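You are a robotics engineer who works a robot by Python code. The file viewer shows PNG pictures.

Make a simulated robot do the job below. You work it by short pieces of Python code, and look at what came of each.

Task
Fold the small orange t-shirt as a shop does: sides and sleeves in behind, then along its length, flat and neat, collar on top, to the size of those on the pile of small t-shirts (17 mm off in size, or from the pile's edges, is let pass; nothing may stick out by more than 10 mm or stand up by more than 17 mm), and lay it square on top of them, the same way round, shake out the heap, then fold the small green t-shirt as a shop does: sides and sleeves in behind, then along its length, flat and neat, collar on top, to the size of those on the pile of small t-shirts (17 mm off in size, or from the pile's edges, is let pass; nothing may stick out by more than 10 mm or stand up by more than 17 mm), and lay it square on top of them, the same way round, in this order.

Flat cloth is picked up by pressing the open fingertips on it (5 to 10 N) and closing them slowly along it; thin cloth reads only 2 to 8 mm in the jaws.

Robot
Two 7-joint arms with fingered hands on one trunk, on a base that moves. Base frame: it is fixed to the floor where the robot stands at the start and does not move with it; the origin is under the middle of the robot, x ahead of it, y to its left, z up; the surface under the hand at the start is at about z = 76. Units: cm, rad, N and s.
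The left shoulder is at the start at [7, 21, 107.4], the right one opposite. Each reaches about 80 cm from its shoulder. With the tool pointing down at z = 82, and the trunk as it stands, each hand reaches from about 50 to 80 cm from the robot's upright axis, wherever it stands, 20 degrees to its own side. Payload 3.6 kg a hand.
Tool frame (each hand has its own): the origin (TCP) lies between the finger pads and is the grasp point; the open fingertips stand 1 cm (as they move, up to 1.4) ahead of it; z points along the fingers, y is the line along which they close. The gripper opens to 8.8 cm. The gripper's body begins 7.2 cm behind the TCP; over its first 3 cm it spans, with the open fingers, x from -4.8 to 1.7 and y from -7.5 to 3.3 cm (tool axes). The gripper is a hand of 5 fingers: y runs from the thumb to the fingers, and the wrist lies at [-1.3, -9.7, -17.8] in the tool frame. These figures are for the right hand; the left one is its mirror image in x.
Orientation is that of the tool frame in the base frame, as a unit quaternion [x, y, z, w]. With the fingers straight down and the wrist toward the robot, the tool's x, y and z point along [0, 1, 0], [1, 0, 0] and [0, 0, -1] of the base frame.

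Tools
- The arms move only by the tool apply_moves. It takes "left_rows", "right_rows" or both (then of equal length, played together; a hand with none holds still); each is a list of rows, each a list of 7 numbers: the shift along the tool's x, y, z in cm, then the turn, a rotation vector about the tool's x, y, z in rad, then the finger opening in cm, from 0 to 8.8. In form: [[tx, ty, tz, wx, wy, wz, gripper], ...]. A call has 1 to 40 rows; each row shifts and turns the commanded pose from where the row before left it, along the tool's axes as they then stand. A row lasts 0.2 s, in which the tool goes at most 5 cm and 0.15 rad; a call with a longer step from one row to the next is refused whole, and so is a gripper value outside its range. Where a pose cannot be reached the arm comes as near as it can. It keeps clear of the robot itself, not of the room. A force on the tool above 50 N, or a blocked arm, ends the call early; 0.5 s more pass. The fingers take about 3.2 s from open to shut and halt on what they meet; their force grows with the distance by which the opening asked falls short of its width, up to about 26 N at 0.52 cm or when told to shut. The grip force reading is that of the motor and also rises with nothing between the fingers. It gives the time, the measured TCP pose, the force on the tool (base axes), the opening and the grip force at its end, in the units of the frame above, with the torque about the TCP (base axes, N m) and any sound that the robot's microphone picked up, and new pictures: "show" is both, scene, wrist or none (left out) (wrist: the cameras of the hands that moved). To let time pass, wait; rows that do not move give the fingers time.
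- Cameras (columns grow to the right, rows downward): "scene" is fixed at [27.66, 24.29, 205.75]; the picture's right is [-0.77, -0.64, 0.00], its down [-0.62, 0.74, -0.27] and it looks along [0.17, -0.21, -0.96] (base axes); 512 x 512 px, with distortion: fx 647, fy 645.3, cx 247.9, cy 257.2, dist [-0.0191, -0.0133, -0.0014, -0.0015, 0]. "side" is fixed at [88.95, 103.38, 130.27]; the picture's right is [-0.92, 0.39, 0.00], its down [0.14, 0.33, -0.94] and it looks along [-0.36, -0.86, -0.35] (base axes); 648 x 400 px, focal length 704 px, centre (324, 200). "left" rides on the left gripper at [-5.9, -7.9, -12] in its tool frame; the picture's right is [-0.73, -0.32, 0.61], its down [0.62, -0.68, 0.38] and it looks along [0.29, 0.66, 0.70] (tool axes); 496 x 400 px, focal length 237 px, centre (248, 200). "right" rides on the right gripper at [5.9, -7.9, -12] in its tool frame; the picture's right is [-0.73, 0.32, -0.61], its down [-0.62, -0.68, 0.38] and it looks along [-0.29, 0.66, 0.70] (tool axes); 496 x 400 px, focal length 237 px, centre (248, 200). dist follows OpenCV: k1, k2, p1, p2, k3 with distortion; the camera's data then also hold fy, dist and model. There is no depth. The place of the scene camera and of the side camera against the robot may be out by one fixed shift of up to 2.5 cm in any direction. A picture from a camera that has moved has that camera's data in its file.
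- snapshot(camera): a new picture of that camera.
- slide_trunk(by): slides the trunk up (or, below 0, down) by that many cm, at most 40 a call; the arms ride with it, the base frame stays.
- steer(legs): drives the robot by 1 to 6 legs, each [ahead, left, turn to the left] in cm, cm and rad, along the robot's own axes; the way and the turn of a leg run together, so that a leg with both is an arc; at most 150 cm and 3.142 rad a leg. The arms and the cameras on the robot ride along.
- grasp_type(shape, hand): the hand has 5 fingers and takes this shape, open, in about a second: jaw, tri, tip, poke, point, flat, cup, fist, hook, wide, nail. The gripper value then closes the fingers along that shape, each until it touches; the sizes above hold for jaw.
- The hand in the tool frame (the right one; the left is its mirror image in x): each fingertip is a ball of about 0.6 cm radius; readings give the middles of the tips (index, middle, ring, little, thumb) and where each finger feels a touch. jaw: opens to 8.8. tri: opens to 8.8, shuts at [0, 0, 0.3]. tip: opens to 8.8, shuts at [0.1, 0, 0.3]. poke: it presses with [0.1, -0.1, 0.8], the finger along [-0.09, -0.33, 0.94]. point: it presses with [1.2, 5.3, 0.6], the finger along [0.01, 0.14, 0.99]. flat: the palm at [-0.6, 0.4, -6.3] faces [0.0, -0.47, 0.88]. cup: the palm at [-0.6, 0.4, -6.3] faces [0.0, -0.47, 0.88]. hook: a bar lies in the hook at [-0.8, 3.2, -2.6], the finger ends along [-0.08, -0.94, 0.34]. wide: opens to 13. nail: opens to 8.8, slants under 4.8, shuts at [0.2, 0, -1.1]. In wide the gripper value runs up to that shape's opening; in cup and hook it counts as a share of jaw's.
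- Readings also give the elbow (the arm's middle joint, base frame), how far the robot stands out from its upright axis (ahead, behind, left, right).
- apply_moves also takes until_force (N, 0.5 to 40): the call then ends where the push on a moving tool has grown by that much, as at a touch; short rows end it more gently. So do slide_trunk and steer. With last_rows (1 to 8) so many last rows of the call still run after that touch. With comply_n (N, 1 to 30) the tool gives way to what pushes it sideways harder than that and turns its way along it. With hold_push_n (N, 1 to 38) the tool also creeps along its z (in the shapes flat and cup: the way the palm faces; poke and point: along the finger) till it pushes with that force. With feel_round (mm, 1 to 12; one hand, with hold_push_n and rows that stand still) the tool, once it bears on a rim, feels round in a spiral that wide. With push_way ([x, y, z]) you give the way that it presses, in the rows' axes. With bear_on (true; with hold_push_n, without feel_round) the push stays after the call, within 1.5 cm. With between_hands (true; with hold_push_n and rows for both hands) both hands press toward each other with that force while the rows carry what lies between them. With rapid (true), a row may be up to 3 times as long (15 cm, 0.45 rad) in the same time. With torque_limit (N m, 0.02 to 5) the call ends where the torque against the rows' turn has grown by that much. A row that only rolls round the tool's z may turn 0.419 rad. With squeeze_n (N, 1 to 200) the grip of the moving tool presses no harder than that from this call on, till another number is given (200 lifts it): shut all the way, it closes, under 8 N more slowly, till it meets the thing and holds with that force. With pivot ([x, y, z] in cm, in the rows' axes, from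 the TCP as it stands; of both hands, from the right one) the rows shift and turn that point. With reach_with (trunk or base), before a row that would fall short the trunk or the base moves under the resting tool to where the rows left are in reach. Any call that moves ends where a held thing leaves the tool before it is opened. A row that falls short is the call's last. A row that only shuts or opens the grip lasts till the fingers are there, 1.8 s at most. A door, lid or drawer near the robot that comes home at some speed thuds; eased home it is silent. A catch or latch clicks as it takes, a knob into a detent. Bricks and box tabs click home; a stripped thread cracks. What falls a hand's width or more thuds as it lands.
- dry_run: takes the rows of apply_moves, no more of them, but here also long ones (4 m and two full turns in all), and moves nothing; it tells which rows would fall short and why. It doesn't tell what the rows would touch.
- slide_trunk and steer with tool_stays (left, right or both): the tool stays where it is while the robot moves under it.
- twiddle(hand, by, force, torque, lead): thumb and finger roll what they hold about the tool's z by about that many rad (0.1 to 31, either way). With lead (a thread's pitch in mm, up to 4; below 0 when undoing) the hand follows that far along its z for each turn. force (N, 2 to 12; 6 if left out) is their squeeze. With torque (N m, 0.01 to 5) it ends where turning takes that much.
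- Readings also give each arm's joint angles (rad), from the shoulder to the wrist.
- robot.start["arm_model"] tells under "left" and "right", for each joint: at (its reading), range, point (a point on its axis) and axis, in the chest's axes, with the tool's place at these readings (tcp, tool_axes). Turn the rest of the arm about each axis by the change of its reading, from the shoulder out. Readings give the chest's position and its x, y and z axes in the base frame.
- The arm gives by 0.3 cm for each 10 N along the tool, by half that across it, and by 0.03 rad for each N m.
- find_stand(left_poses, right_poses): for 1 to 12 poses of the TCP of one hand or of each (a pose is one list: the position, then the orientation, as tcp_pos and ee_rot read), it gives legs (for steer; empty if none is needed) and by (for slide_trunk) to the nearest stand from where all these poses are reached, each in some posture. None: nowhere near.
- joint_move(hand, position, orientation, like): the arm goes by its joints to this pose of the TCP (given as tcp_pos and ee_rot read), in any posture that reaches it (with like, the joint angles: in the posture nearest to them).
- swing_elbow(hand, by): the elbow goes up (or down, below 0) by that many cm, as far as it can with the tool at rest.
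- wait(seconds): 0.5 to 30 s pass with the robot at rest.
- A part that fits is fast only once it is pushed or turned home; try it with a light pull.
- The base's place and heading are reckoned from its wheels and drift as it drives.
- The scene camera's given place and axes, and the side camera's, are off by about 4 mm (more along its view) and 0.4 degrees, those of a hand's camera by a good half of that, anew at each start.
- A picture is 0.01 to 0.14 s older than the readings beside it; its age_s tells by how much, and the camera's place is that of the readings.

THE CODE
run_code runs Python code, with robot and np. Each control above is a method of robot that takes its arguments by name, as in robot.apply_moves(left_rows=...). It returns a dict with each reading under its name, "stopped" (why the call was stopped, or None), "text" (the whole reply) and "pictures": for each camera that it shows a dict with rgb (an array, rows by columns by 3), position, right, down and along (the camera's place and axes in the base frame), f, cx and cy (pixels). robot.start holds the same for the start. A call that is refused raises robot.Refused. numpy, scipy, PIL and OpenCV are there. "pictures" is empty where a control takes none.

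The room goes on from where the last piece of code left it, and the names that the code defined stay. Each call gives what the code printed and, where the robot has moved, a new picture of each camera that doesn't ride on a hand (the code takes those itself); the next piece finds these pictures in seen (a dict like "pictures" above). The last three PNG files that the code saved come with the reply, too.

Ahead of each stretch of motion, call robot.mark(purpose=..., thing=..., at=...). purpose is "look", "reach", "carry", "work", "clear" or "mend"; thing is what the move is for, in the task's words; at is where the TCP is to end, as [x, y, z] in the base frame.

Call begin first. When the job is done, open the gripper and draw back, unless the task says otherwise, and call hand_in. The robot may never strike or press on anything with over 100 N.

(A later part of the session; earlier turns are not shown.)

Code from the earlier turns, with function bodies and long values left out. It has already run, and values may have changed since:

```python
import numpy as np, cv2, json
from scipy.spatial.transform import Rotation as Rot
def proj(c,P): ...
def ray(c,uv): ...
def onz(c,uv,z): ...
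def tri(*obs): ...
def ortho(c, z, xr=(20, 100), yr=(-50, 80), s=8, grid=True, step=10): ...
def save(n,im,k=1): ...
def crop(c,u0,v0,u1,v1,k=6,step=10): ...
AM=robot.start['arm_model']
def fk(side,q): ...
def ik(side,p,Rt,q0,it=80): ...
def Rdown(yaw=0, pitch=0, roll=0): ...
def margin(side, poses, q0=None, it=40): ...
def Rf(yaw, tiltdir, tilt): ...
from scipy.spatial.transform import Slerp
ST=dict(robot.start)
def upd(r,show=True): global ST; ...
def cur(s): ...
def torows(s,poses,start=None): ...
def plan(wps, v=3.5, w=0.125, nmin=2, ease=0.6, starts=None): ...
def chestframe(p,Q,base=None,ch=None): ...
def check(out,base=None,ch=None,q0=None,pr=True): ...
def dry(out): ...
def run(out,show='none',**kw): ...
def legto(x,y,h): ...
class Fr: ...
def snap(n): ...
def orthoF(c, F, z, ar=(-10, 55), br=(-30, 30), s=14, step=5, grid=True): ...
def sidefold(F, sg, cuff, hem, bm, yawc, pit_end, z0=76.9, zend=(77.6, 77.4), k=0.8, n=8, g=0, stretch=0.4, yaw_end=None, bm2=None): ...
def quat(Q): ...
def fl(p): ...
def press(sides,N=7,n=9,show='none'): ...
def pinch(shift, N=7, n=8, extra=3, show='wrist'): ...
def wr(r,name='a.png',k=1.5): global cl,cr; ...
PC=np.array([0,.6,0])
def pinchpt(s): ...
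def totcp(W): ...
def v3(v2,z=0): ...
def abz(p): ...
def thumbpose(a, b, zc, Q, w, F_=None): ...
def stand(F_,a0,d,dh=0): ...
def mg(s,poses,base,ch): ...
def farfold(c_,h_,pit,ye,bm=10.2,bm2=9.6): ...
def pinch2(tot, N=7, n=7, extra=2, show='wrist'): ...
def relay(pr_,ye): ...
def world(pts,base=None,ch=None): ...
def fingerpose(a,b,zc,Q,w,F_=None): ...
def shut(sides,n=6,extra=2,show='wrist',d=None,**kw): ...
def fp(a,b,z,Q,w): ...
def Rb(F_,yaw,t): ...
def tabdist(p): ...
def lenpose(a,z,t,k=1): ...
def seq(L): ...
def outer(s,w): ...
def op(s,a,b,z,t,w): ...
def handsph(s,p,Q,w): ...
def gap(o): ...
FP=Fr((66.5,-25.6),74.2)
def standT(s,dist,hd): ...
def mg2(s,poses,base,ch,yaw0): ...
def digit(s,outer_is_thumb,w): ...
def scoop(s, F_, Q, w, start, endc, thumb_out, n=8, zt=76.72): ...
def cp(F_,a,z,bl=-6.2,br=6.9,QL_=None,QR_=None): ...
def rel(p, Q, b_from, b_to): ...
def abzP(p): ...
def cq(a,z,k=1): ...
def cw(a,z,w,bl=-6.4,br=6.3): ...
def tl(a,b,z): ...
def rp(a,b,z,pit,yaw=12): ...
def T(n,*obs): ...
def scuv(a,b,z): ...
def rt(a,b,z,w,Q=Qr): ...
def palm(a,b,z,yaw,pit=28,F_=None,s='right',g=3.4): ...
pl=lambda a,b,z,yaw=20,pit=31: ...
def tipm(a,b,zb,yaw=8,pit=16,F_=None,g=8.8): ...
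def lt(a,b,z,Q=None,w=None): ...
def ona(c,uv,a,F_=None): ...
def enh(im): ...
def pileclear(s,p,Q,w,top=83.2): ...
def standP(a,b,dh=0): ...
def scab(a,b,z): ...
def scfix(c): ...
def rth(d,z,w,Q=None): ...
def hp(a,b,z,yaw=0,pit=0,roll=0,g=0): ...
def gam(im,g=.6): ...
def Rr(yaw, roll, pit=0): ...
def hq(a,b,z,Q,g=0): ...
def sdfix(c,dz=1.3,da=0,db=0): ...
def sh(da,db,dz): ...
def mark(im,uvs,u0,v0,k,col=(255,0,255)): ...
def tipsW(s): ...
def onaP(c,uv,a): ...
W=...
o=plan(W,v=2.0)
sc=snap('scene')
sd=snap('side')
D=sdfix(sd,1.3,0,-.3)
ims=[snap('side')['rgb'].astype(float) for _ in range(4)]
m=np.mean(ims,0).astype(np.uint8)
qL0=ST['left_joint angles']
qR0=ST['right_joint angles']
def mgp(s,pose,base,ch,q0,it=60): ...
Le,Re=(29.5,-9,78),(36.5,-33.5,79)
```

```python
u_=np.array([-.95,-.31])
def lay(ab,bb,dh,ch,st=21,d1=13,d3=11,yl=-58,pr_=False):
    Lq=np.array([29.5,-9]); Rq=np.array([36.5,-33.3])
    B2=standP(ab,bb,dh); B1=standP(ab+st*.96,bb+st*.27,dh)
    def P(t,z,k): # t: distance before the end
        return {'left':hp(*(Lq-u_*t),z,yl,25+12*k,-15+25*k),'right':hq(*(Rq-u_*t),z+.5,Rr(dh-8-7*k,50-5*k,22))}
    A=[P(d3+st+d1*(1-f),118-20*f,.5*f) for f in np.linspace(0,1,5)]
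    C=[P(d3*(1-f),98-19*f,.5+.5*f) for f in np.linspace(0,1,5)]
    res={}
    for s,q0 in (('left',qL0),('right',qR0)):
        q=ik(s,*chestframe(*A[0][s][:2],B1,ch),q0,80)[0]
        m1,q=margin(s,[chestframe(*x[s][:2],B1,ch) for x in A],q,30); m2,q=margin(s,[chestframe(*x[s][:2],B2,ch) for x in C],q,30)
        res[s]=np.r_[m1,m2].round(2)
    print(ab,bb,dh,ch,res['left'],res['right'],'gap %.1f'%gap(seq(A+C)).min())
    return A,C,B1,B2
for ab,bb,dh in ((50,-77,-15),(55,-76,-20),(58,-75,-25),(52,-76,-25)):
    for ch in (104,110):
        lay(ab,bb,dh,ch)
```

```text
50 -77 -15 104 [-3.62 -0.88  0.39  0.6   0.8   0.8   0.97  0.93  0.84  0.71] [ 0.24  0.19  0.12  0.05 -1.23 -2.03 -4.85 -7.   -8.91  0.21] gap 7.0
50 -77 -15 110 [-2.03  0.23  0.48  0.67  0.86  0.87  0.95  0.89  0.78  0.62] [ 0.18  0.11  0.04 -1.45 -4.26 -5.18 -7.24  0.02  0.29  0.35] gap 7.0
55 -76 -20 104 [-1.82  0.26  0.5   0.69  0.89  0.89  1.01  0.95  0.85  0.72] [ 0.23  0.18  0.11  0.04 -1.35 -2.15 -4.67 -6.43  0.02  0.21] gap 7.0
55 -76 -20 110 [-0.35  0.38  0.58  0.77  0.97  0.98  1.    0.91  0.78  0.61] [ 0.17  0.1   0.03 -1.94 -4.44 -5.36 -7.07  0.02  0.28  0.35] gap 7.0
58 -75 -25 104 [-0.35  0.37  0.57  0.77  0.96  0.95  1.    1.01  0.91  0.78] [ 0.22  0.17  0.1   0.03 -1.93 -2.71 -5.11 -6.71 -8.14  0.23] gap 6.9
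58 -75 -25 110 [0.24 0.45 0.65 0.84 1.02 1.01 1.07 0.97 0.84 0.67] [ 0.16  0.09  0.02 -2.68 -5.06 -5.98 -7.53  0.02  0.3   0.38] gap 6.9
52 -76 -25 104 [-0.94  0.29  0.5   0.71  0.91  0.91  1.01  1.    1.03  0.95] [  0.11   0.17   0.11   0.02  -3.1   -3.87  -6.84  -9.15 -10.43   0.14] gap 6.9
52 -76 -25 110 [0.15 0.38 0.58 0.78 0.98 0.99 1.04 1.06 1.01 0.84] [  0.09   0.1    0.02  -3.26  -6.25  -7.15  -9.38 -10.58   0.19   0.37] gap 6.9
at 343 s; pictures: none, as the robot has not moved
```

```python
print(np.array(AM['right']['range']))
A,C,B1,B2=lay(58,-75,-25,106)
for x,B in [(A[0],B1),(A[2],B1),(A[4],B1),(C[2],B2),(C[4],B2)]:
    pp=x['right'][0]+x['right'][1]@PC; print(abzP(pp).round(1),chestframe(pp,x['right'][1],B,106)[0].round(1))
    L=[]
    for yaw in (-50,-35,-20,-5):
        for roll in (20,40,60):
            for pit in (-15,0,20):
                Q=Rr(yaw,roll,pit); m,q=mgp('right',(pp-Q@PC,Q),B,106,qR0,50); L.append((round(float(m),2),yaw,roll,pit))
    print(sorted(L,reverse=True)[:12])
```

```text
[[-1.15  2.97]
 [-0.4   2.57]
 [-2.57  2.57]
 [ 0.03  2.51]
 [-2.86  2.86]
 [-1.41  1.41]
 [-3.    3.  ]]
58 -75 -25 106 [0.14 0.4  0.6  0.8  0.98 0.97 1.03 1.01 0.89 0.75] [ 0.2   0.14  0.07  0.02 -3.08 -3.91 -6.07 -7.32  0.04  0.28] gap 6.9
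[ 79.2 -19.4 118.5] [44.4 21.9 12.5]
[(0.58, -20, 60, 0), (0.56, -35, 60, -15), (0.5, -5, 40, 20), (0.45, -5, 60, 20), (0.38, -5, 20, 20), (0.37, -35, 40, 0), (0.34, -20, 40, 20), (0.34, -50, 40, -15), (0.3, -50, 60, -15), (0.29, -35, 60, 0), (0.26, -20, 20, 20), (0.24, -50, 40, 0)]
[ 73.1 -21.4 108.5] [45.1 15.5  2.5]
[(0.65, -20, 40, 0), (0.54, -35, 60, -15), (0.5, -5, 40, 20), (0.5, -20, 60, 0), (0.5, -50, 40, -15), (0.49, -5, 20, 20), (0.42, -5, 60, 0), (0.41, -5, 60, 20), (0.41, -35, 40, 0), (0.32, -20, 20, 20), (0.32, -35, 20, 0), (0.28, -50, 40, 0)]
[ 66.9 -23.4  98.5] [45.9  9.  -7.5]
[(0.52, -5, 40, 0), (0.51, -20, 60, -15), (0.5, -5, 60, 0), (0.49, -20, 20, 0), (0.49, -35, 40, -15), (0.41, -20, 40, 0), (0.38, -50, 20, -15), (0.37, -35, 60, -15), (0.36, -35, 20, 0), (0.34, -5, 20, 20), (0.34, -20, 60, 0), (0.31, -50, 40, -15)]
[ 41.7 -31.6  89. ] [ 45.7   3.4 -17. ]
[(0.48, -5, 60, 0), (0.48, -20, 40, -15), (0.47, -20, 60, -15), (0.42, -5, 40, 0), (0.41, -5, 20, 0), (0.41, -35, 20, -15), (0.37, -35, 40, -15), (0.36, -20, 20, 0), (0.33, -35, 60, -15), (0.32, -20, 60, 0), (0.32, -50, 20, -15), (0.31, -20, 40, 0)]
[ 36.5 -33.3  79.5] [ 46.4  -2.  -26.5]
[(0.57, -5, 60, 0), (0.54, -20, 40, -15), (0.53, -20, 20, -15), (0.51, -5, 40, 0), (0.47, -20, 60, 0), (0.46, -5, 60, 20), (0.46, -35, 60, -15), (0.43, -5, 20, 0), (0.43, -20, 60, -15), (0.41, -35, 40, -15), (0.4, -35, 20, -15), (0.38, -20, 40, 0)]
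at 343 s; pictures: none, as the robot has not moved
```

```python
def lay(b1,b2,dh,ch,d1=15,d3=13,yl=-60):
    Lq=np.array([29.5,-9]); Rq=np.array([36.5,-33.3])
    B2=standP(*b2,dh); B1=standP(*b1,dh); dv=np.array(b1)-np.array(b2)
    def P(off,z,k):
        return {'left':hp(*(Lq+off),z,yl,28+9*k,-12+22*k),'right':hq(*(Rq+off),z+.5,Rr(dh+4,48-5*k,0))}
    u1=np.array([.93,.37]); u3=np.array([.95,.3])
    A=[P(u3*d3+dv+u1*d1*(1-f),118-20*f,.5*f) for f in np.linspace(0,1,5)]
    C=[P(u3*d3*(1-f),98-19*f,.5+.5*f) for f in np.linspace(0,1,5)]
    res={}
    for s,q0 in (('left',qL0),('right',qR0)):
        q=ik(s,*chestframe(*A[0][s][:2],B1,ch),q0,80)[0]
        m1,q=margin(s,[chestframe(*x[s][:2],B1,ch) for x in A],q,30); m2,q=margin(s,[chestframe(*x[s][:2],B2,ch) for x in C],q,30)
        res[s]=np.r_[m1,m2].round(2)
    print(b1,b2,dh,ch,res['left'],res['right'],'gap %.1f'%gap(seq(A+C)).min(),abzP(A[0]['left'][0]).round(1),abzP(A[0]['right'][0]).round(1))
    return A,C,B1,B2
for b1,b2,dh in (((76,-71.5),(59,-75.5),-30),((74,-72),(56,-77),-25),((78,-71),(61,-75),-33)):
    for ch in (104,110): lay(b1,b2,dh,ch)
```

```text
(76, -71.5) (59, -75.5) -30 104 [0.08 0.38 0.59 0.79 0.98 0.97 1.02 1.03 1.   0.89] [0.27 0.41 0.51 0.47 0.44 0.41 0.39 0.36 0.37 0.41] gap 6.9 [ 73.3   4.2 117.7] [ 80.1 -20.4 118.5]
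(76, -71.5) (59, -75.5) -30 110 [0.24 0.46 0.66 0.86 1.05 1.04 1.05 1.08 0.95 0.77] [0.3  0.42 0.42 0.39 0.39 0.38 0.4  0.4  0.44 0.52] gap 6.9 [ 73.3   4.2 117.7] [ 80.1 -20.4 118.5]
(74, -72) (56, -77) -25 104 [-1.72  0.27  0.5   0.71  0.91  0.9   1.06  1.08  0.96  0.81] [0.27 0.42 0.54 0.51 0.47 0.44 0.41 0.37 0.37 0.4 ] gap 6.8 [ 74.3   5.2 117.7] [ 81.  -19.4 118.5]
(74, -72) (56, -77) -25 110 [-0.29  0.38  0.58  0.79  0.99  0.98  1.12  1.03  0.89  0.71] [0.3  0.43 0.47 0.43 0.43 0.41 0.42 0.41 0.44 0.51] gap 6.8 [ 74.3   5.2 117.7] [ 81.  -19.4 118.5]
(78, -71) (61, -75) -33 104 [0.18 0.42 0.62 0.82 0.99 0.97 0.98 1.   0.97 0.92] [0.27 0.4  0.5  0.46 0.43 0.41 0.4  0.37 0.39 0.43] gap 7.0 [ 73.3   4.2 117.7] [ 80.1 -20.4 118.5]
(78, -71) (61, -75) -33 110 [0.29 0.49 0.69 0.89 1.   1.   1.01 1.05 0.98 0.79] [0.29 0.41 0.41 0.38 0.39 0.37 0.41 0.42 0.46 0.54] gap 7.0 [ 73.3   4.2 117.7] [ 80.1 -20.4 118.5]
at 343 s; pictures: none, as the robot has not moved
```

```python
A,C,B1,B2=lay((76,-71.5),(59,-75.5),-30,108)
leg=legto(*B1); leg=[leg[0]*.98,leg[1]*.98,leg[2]]; print(leg)
robot.mark(purpose='carry',thing='small green t-shirt',at=fl(A[0]['right'][0]))
r=upd(robot.steer(legs=[leg])); print(r['text'][:300])
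bs=ST['robot x, y, heading']; print(FP.ab(np.r_[bs[:2],0]),np.degrees(bs[2])-FP.h)
print(abzP(cur('left')[0]),abzP(cur('right')[0]))
```

```text
(76, -71.5) (59, -75.5) -30 108 [0.21 0.44 0.64 0.84 1.03 1.02 1.03 1.06 0.99 0.81] [0.29 0.42 0.46 0.41 0.4  0.39 0.39 0.38 0.41 0.48] gap 6.9 [ 73.3   4.2 117.7] [ 80.1 -20.4 118.5]
[-6.691403186470822, 39.426489898422865, -0.5283607974134029]
t=346.7 stopped=None base=[17.82, 66.88, -0.799] chest=[18.03, 66.65, 134.85]
  left [61.51, 43.1, 121.61] F [0.7, -0.6, 1.8] w 0.26 gf 25.9 q [ 1.46  1.16 -1.57  2.52  0.36 -1.21  1.76]
  right [53.69, 20.62, 120.42] F [0.3, 2.3, 0.3] w 0.0 gf 26.1 q [ 1.88  0.74 -2.24  1.59  0.35  0.34  2.38]
clock: 346.7
left_tcp_pos: [61.51, 43.1, 121.61]
left_ee_rot: [0.884, 0.381, -0.061, 0.266]
left_force: [0.7, -0.6, 1.8]
left_moment: [0.24, 0.09, -0.01]
left_width: 0.26
left_finger_force: 25.9
left_shape: jaw
left_fingertips: [[-0.7, 1.27, 0.3], [0.89, 0.62, 0.35], [2.27, 0.09, 0.1], [3.5, 0.47, -
[ 75.73 -72.02] -29.979327830952784
[ 64.75 -23.51 121.61] [ 40.99 -24.91 120.42]
at 347 s; pictures: scene, side
```

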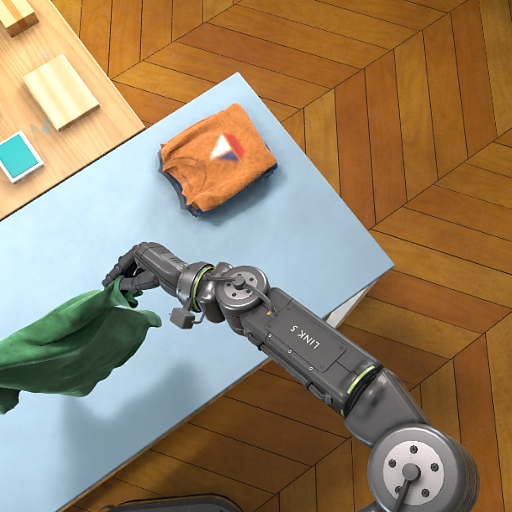

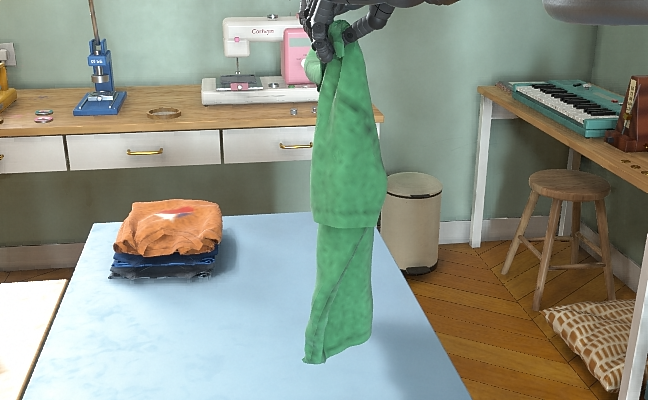

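```python
sd=snap('side'); cl=snap('left'); cr=snap('right')
save('a1.png',crop(sd,280,0,420,130,k=7)); save('a2.png',crop(gam(cl['rgb'],.7),180,170,400,380,k=4,step=20)); save('a3.png',gam(cr['rgb'],.7),2)
print(ST['left_fingertips'],ST.get('left_touch'))
D=sdfix(sd,1.3,0,-.3); print([abzP(onaP(D,(307,362),a_)).round(1) for a_ in (58,62,66)])
```

```text
[[-0.7, 1.27, 0.3], [0.89, 0.62, 0.35], [2.27, 0.09, 0.1], [3.5, 0.47, -0.91], [-0.6, 0.23, -0.08]] [None, [0.7, 0.44, 0.84], None, None, None]
[array([ 58. , -20.7,  83.2]), array([ 62. , -20.3,  85.9]), array([ 66. , -19.9,  88.6])]
at 349 s; pictures: a1.png, a2.png, a3.png
```

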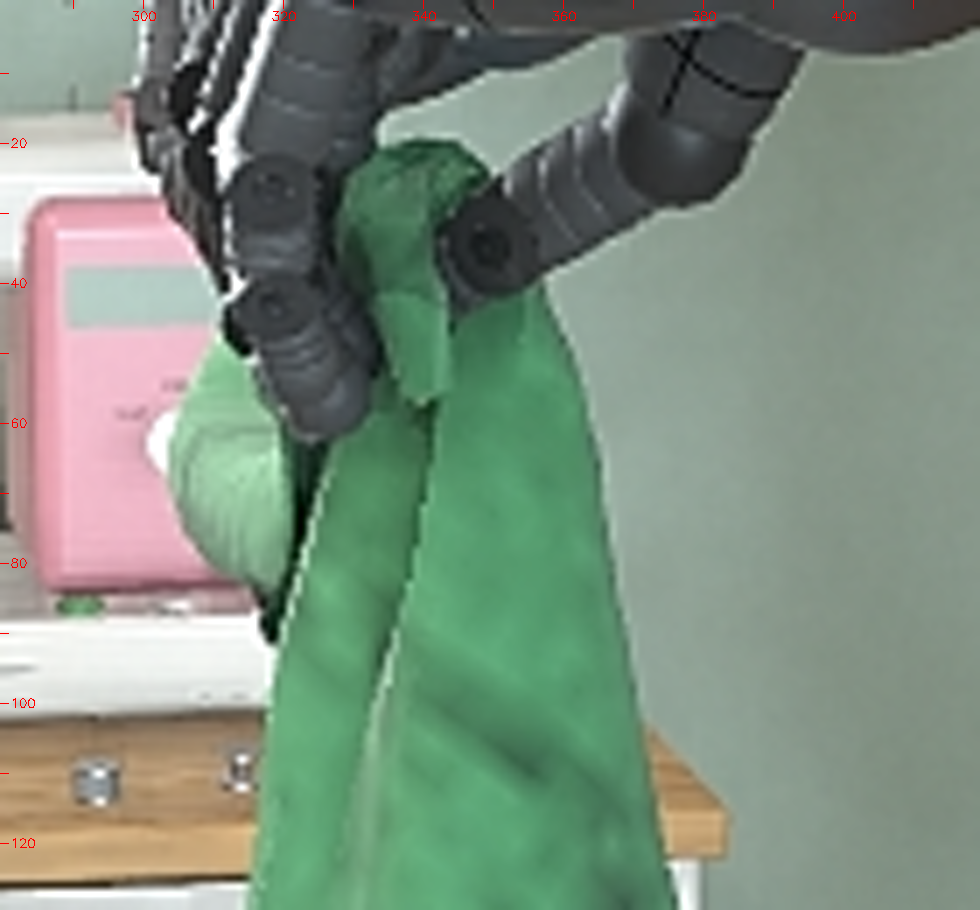

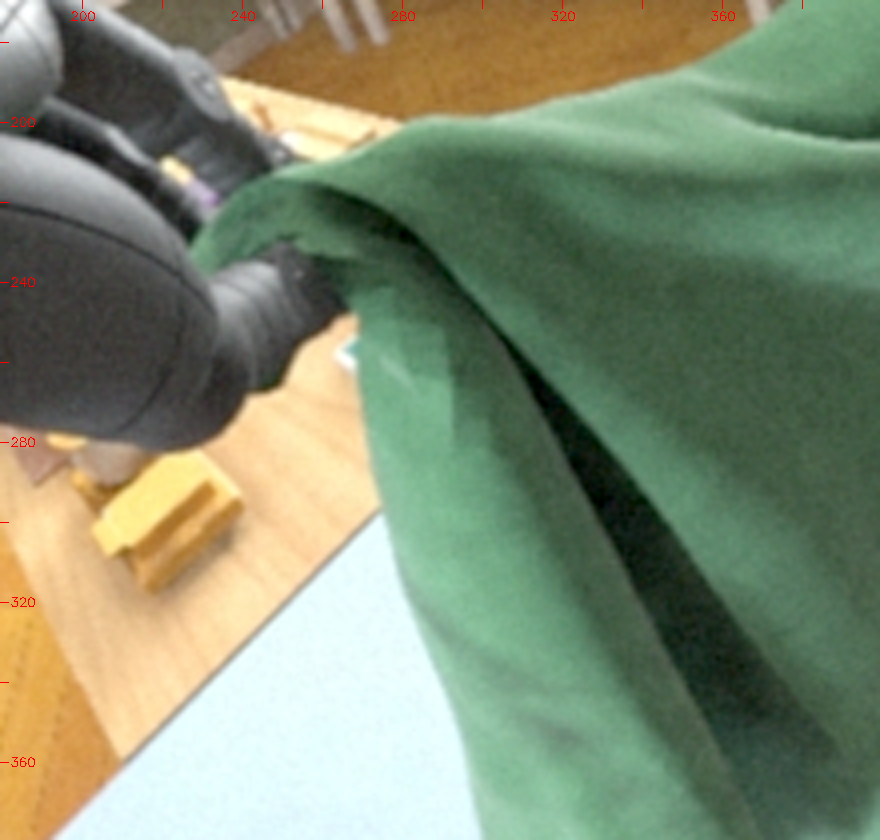

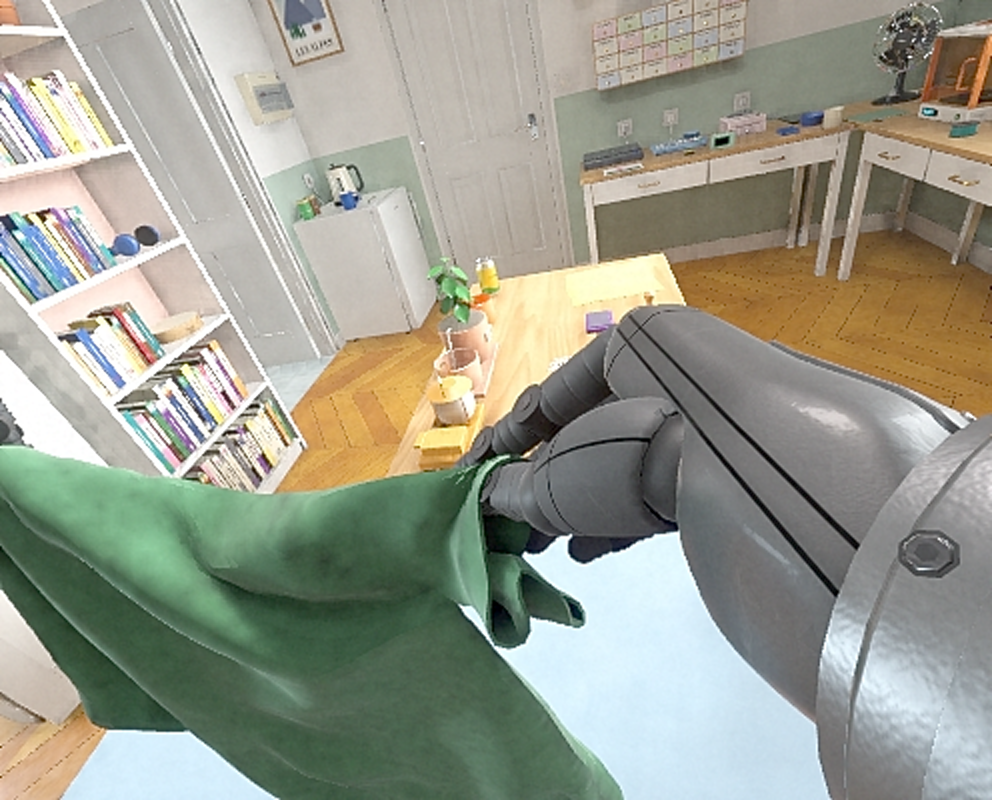

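```python
bs=ST['robot x, y, heading']
pL,QL=pinchpt('left'),cur('left')[1]; pR,QR=pinchpt('right'),cur('right')[1]
L0,R0=abzP(pL),abzP(pR)
L1=np.array([73.0,3.5,120]); R1=np.array([79.5,-20.4,120.3])
QL1=A[0]['left'][1]; QR1=A[0]['right'][1]
m0,m1=(L0+R0)/2,(L1+R1)/2; d0,d1=(L0-R0)[:2],(L1-R1)[:2]
t0,t1=np.arctan2(d0[1],d0[0]),np.arctan2(d1[1],d1[0])
W={'left':[],'right':[]}
for f in np.linspace(0,1,6)[1:]:
    m=m0+(m1-m0)*f; t=t0+(t1-t0)*f; l=np.linalg.norm(d0)+(np.linalg.norm(d1)-np.linalg.norm(d0))*f
    dz=(L0[2]-R0[2])*(1-f)+(L1[2]-R1[2])*f
    d=np.array([np.cos(t)*l,np.sin(t)*l,dz])/2
    sl=lambda Q0,Q1:Slerp([0,1],Rot.from_matrix([Q0,Q1]))(f).as_matrix()
    W['left'].append(hq(*(m+d),sl(QL,QL1))); W['right'].append(hq(*(m-d),sl(QR,QR1)))
o=plan(W,v=2.8); check(o); dry(o); print(gap(o).min(),len(o['left']))
print([abzP(x[0]).round(1) for x in W['right']])
```

```text
left 18 min margin 0.02 at 0 end q [ 1.03  0.92 -0.72  1.06  1.96 -0.95 -0.77]
right 18 min margin 0.29 at 17 end q [ 1.38 -0.11 -1.53  1.69  0.52 -1.1   2.2 ]
every row is in reach
left fingertips at the last pose, as now bent (base frame): [[89.1, 42.8, 120.2], [90.6, 43.7, 119.7], [91.8, 44.3, 119.4], [93.2, 44.8, 120.2], [89.0, 44.0, 120.1]]
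right fingertips at the last pose, as now bent (base frame): [[69.0, 57.1, 120.5], [67.7, 56.6, 119.4], [67.0, 55.9, 118.5], [66.0, 54.5, 118.3], [68.3, 56.9, 120.2]]
12.596860755663402 18
[array([ 46.6, -26. , 120.4]), array([ 53.6, -26.5, 120.4]), array([ 61.8, -26.1, 120.4]), array([ 70.7, -24.3, 120.3]), array([ 79.8, -20.9, 120.3])]
at 349 s; pictures: scene, side
```

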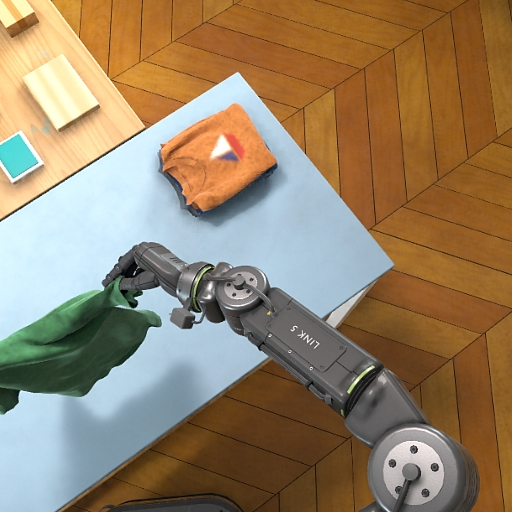

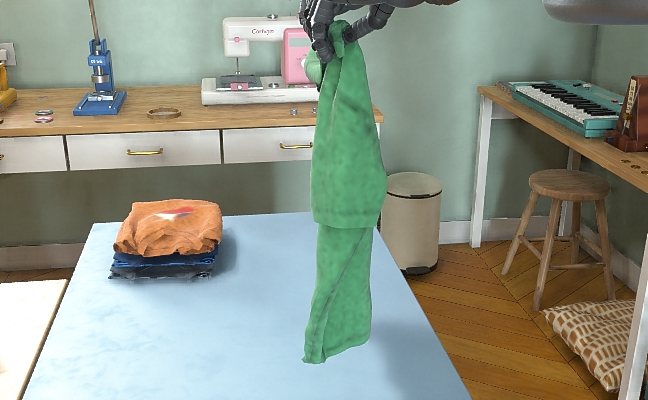

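```python
robot.mark(purpose='carry',thing='small green t-shirt',at=fl(W['right'][-1][0]))
r=run(o)
r=upd(robot.slide_trunk(by=-26,tool_stays='both')); print(r['stopped'])
sd=snap('side'); cl=snap('left'); cr=snap('right'); D=sdfix(sd,1.3,0,-.3)
save('a1.png',sd['rgb'],2); save('a3.png',np.hstack([gam(cr['rgb'],.7),gam(cl['rgb'],.7)]),2)
print(abzP(cur('left')[0]),abzP(cur('right')[0]))
```

```text
t=354.4 stopped=None base=[17.83, 66.88, -0.799] chest=[18.25, 66.83, 135.04]
  left [89.64, 44.19, 119.77] F [-0.7, -0.4, 1.7] w 0.21 gf 26.2 q [ 1.36  1.03 -1.36  1.07  2.44 -0.76 -0.93]
  right [68.18, 56.9, 120.34] F [1.1, 1.4, 0.2] w 0.0 gf 25.8 q [ 1.56 -0.11 -1.68  1.69  0.58 -1.    2.38]
t=359.3 stopped=None base=[17.82, 66.88, -0.799] chest=[18.15, 66.87, 109.05]
  left [89.6, 44.2, 119.84] F [-0.5, -0.4, 1.6] w 0.21 gf 26.3 q [ 1.96  0.81 -1.45  0.68  2.24 -1.2  -0.61]
  right [68.13, 56.9, 120.37] F [1.6, 1.2, 0.4] w 0.0 gf 26.6 q [ 2.   -0.15 -1.27  1.41  1.22 -1.16  1.97]
None
[ 73.45   3.22 119.84] [ 79.83 -20.89 120.37]
at 360 s; pictures: scene, side, a1.png, a3.png
```

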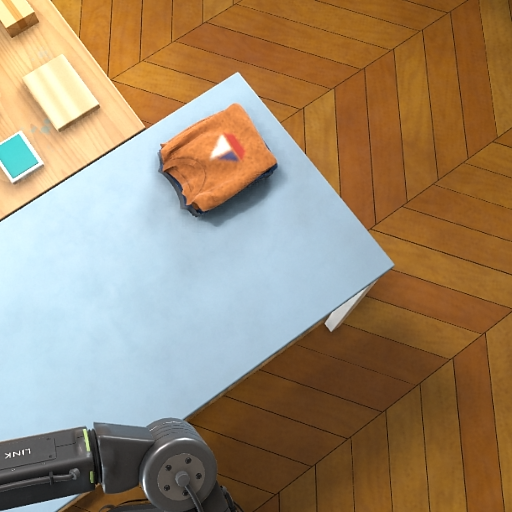

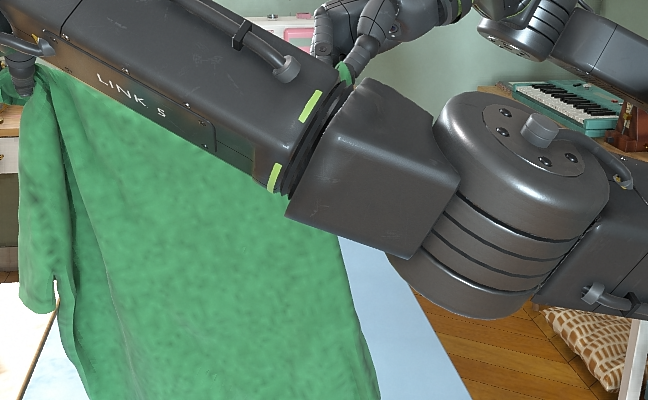

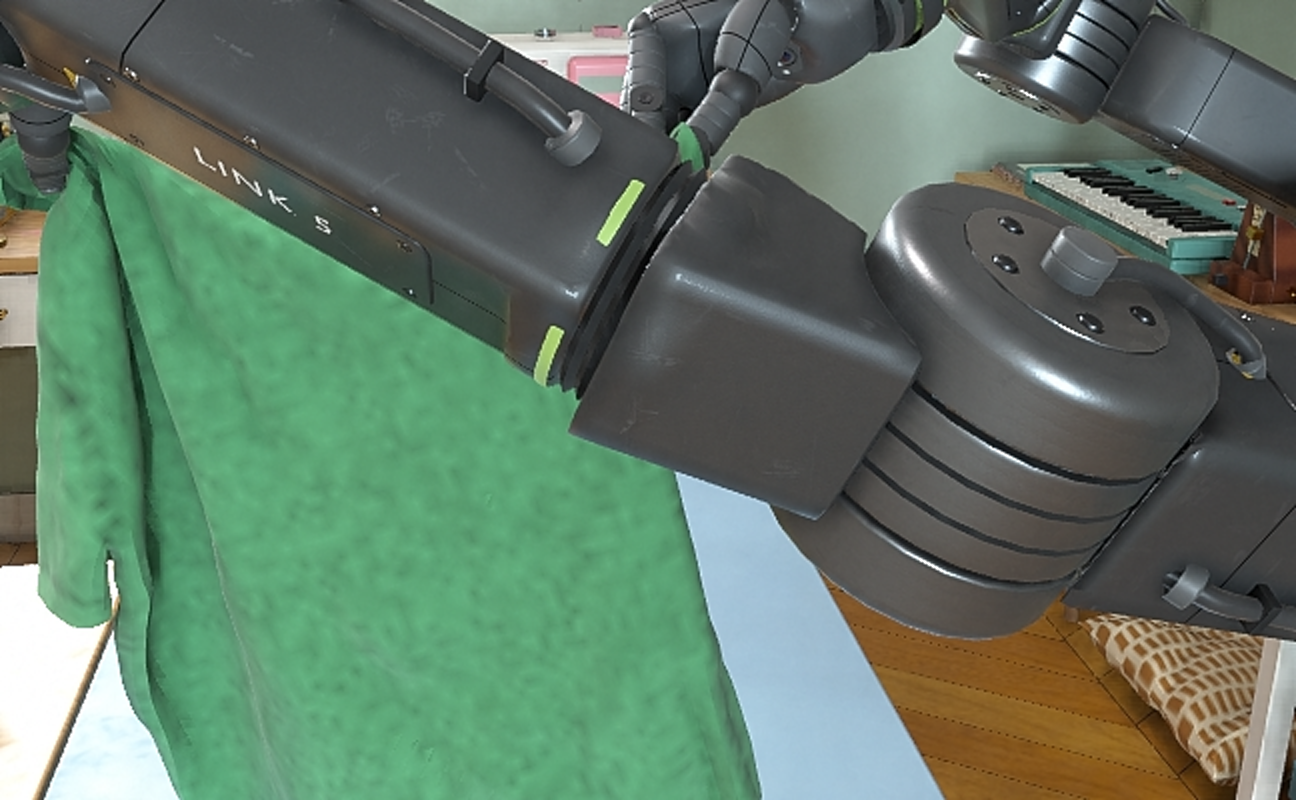

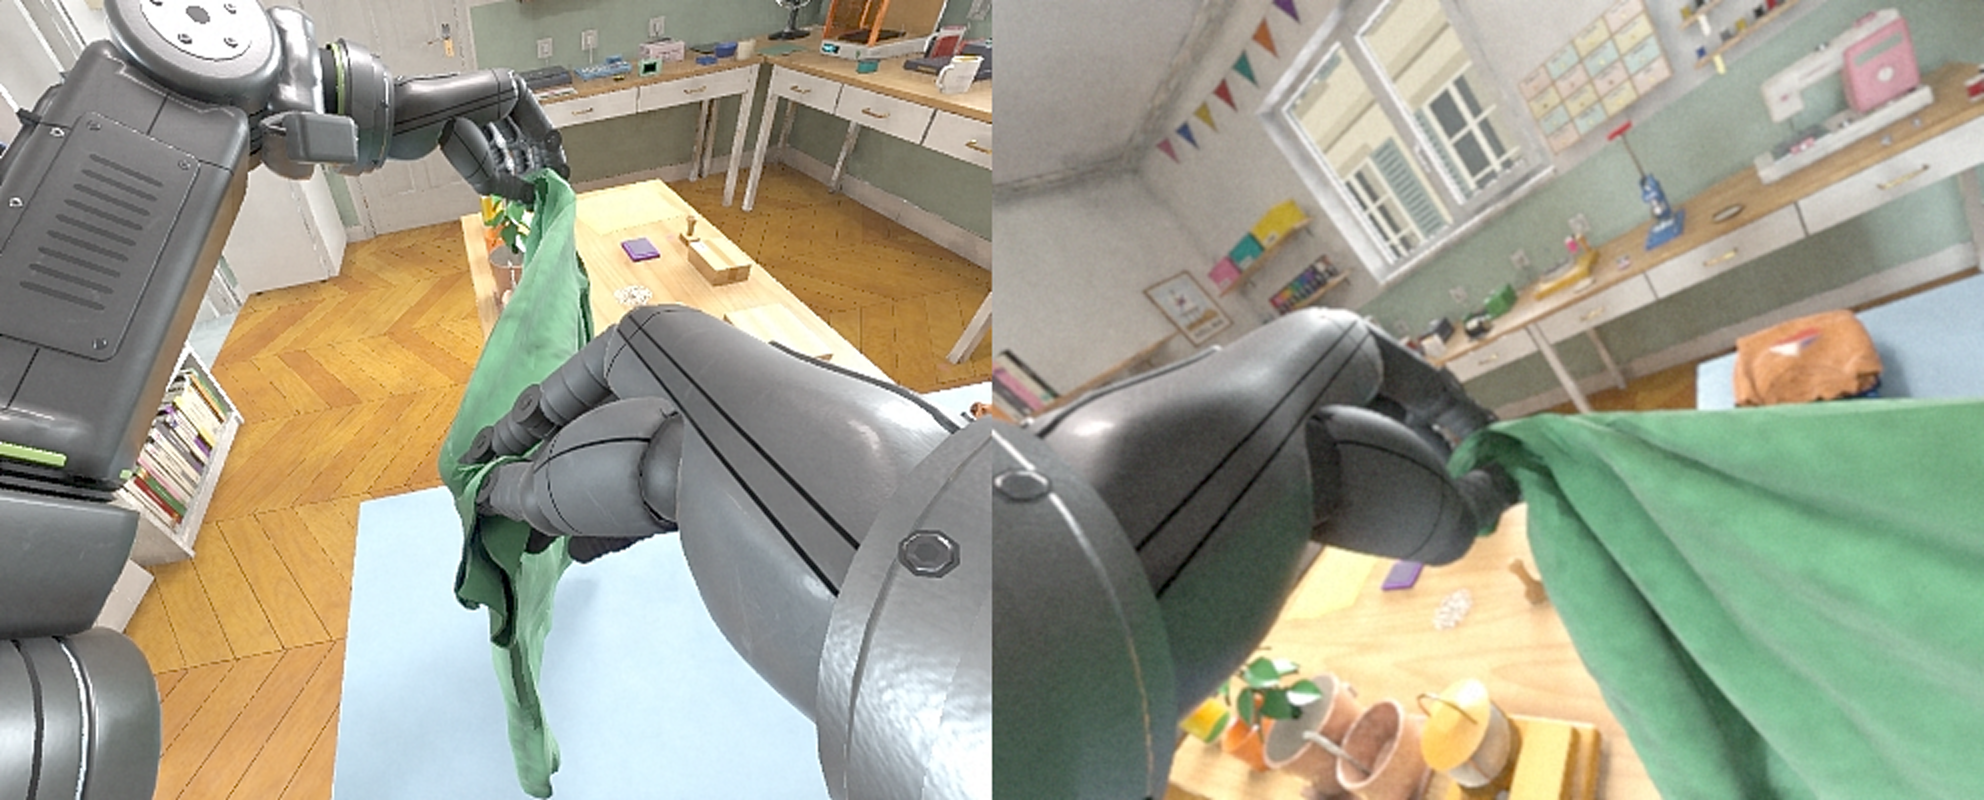

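```python
print(abzP(np.array(ST['left_elbow'])),abzP(np.array(ST['right_elbow'])))
L0=abzP(pinchpt('left')); R0=abzP(pinchpt('right'))
W={'left':[],'right':[]}
for (da,db,z),k in (((-1,-.4,113.5),1),((-7,-2.8,106),2),((-14.5,-5.6,99),4)):
    W['left'].append(hq(L0[0]+da,L0[1]+db,z,A[k]['left'][1])); W['right'].append(hq(R0[0]+da,R0[1]+db,z+.3,A[k]['right'][1]))
o=plan(W,v=2.4); res=check(o); dry(o); print(gap(o).min(),len(o['left']))
for s in res: print(s,fk(s,res[s][1])[2][3]+[0,0,ST['chest position'][2]])
robot.mark(purpose='carry',thing='small green t-shirt',at=fl(W['right'][-1][0]))
r=run(o)
print(abzP(np.array(ST['left_elbow'])),abzP(np.array(ST['right_elbow'])))
cl=snap('left'); cr=snap('right')
save('a3.png',np.hstack([gam(cr['rgb'],.8),gam(cl['rgb'],.8)]),2)
```

```text
[ 97.15 -26.87 118.2 ] [ 47.05 -49.69 122.4 ]
left 14 min margin 0.24 at 0 end q [ 1.36  0.9  -1.29  1.49  1.39 -0.47  0.07]
right 14 min margin 0.28 at 0 end q [ 1.6   0.38 -1.54  2.08  0.78 -1.02  2.15]
every row is in reach
left fingertips at the last pose, as now bent (base frame): [[80.0, 30.2, 99.0], [81.2, 31.4, 98.7], [82.5, 32.0, 98.6], [83.6, 32.7, 99.6], [79.7, 31.4, 98.8]]
right fingertips at the last pose, as now bent (base frame): [[59.6, 44.8, 99.5], [58.3, 44.3, 98.3], [57.5, 43.5, 97.5], [56.5, 42.1, 97.4], [58.9, 44.6, 99.2]]
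9.422502148029997 14
left [ 27.65  43.33 105.61]
right [ 36.25 -29.89 110.1 ]
t=363.1 stopped=None base=[17.83, 66.88, -0.799] chest=[18.07, 66.78, 108.82]
  left [80.2, 31.67, 98.66] F [0.0, 0.3, 2.2] w 0.21 gf 26.1 q [ 1.77  0.9  -1.87  1.49  1.59 -0.22  0.13]
  right [58.64, 44.5, 99.25] F [1.4, 1.3, 0.5] w 0.0 gf 25.8 q [ 1.8   0.37 -1.71  2.09  0.8  -0.91  2.31]
[ 99.34 -26.13 112.1 ] [ 32.23 -55.78 115.  ]
at 364 s; pictures: scene, side, a3.png
```

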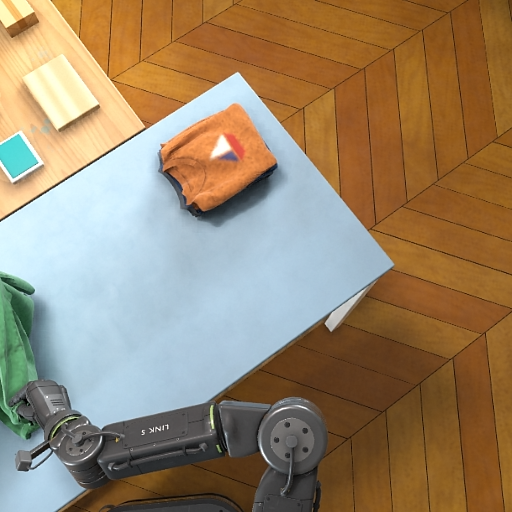

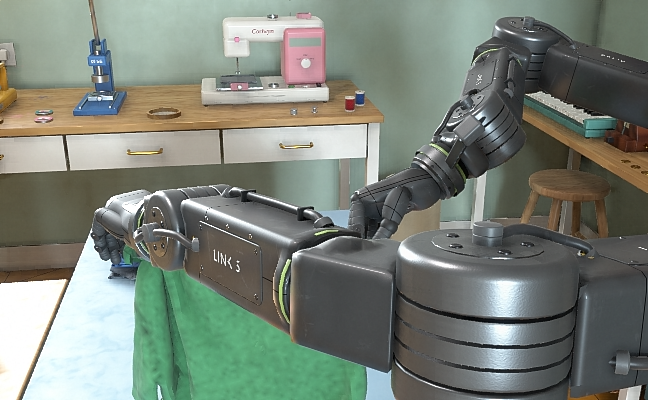

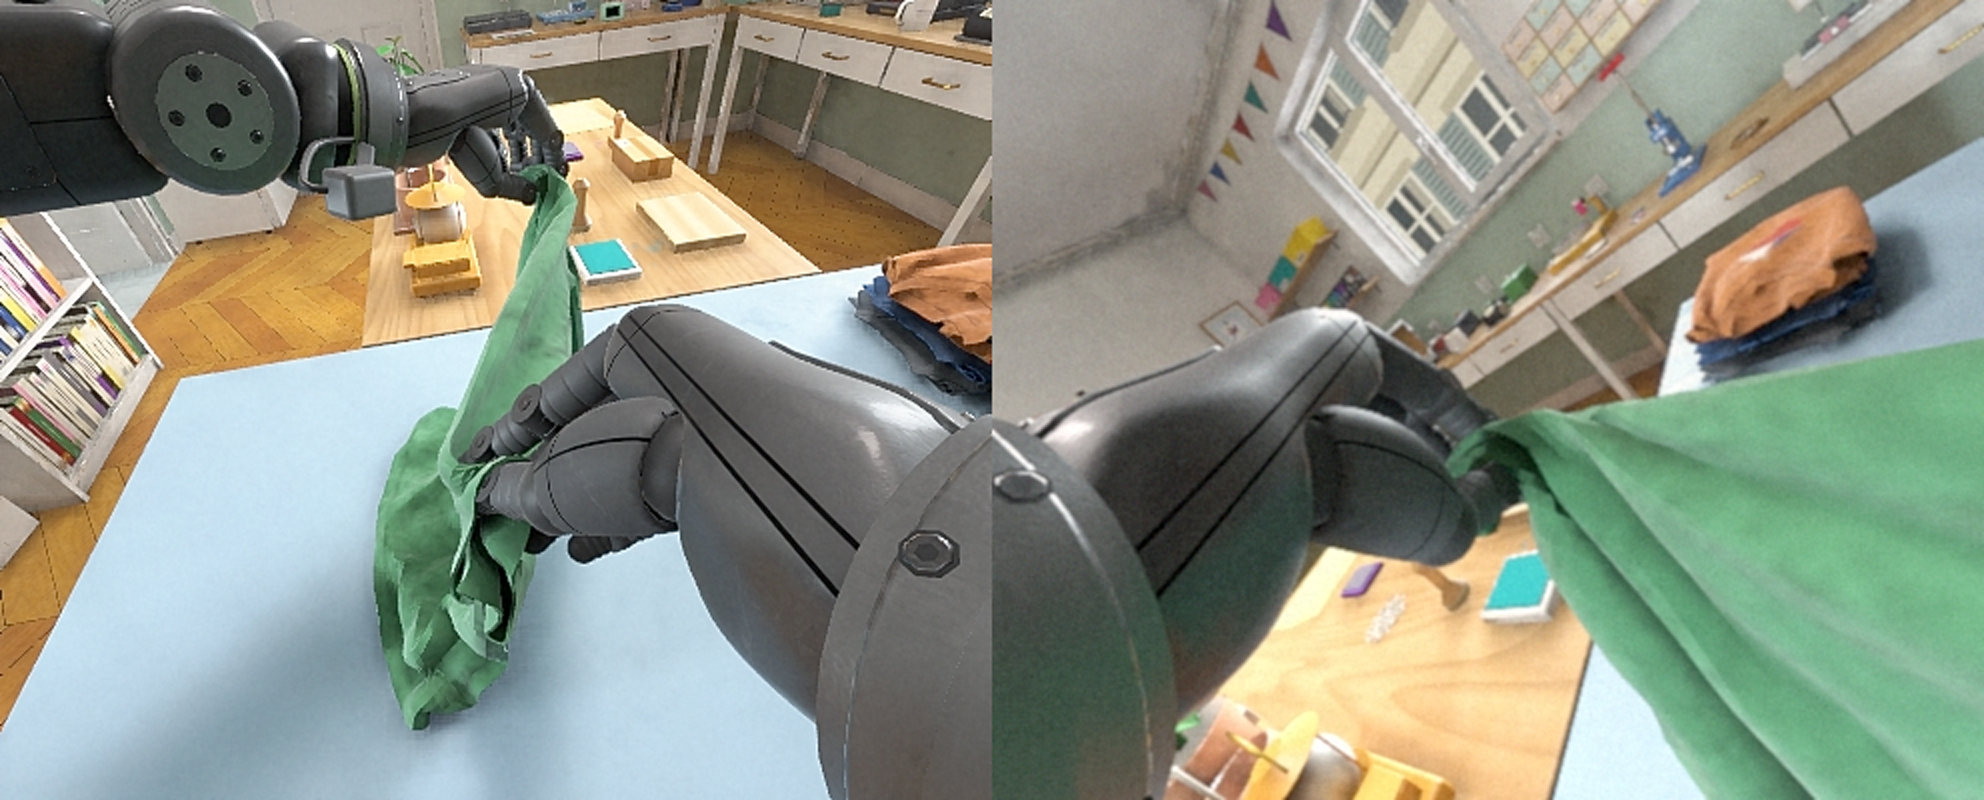

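```python
leg=legto(*B2); leg=[leg[0]*.99,leg[1]*.99,leg[2]]; print(leg)
robot.mark(purpose='carry',thing='small green t-shirt',at=fl(C[0]['right'][0]))
r=upd(robot.steer(legs=[leg]))
bs=ST['robot x, y, heading']; print(FP.ab(np.r_[bs[:2],0]),np.degrees(bs[2])-FP.h)
print(abzP(cur('left')[0]),abzP(cur('right')[0]))
sc=snap('scene'); cl=snap('left'); cr=snap('right')
save('a1.png',crop(sc,0,180,260,500,k=3,step=20))
save('a3.png',np.hstack([gam(cr['rgb'],.8),gam(cl['rgb'],.8)]),2)
```

```text
[5.289640786882081, -16.074882301319782, -0.0003607974134028913]
t=365.8 stopped=None base=[10.06, 51.7, -0.792] chest=[10.07, 51.68, 108.82]
  left [72.3, 16.72, 98.62] F [-0.5, 0.2, 1.4] w 0.21 gf 26.0 q [ 1.76  0.9  -1.87  1.49  1.59 -0.22  0.13]
  right [50.69, 29.49, 99.26] F [1.7, 1.0, 0.3] w 0.0 gf 25.9 q [ 1.8   0.37 -1.71  2.09  0.8  -0.91  2.31]
[ 59.01 -75.35] -29.578257374361208
[42.3  -5.94 98.62] [ 48.7  -30.21  99.26]
at 367 s; pictures: scene, side, a1.png, a3.png
```

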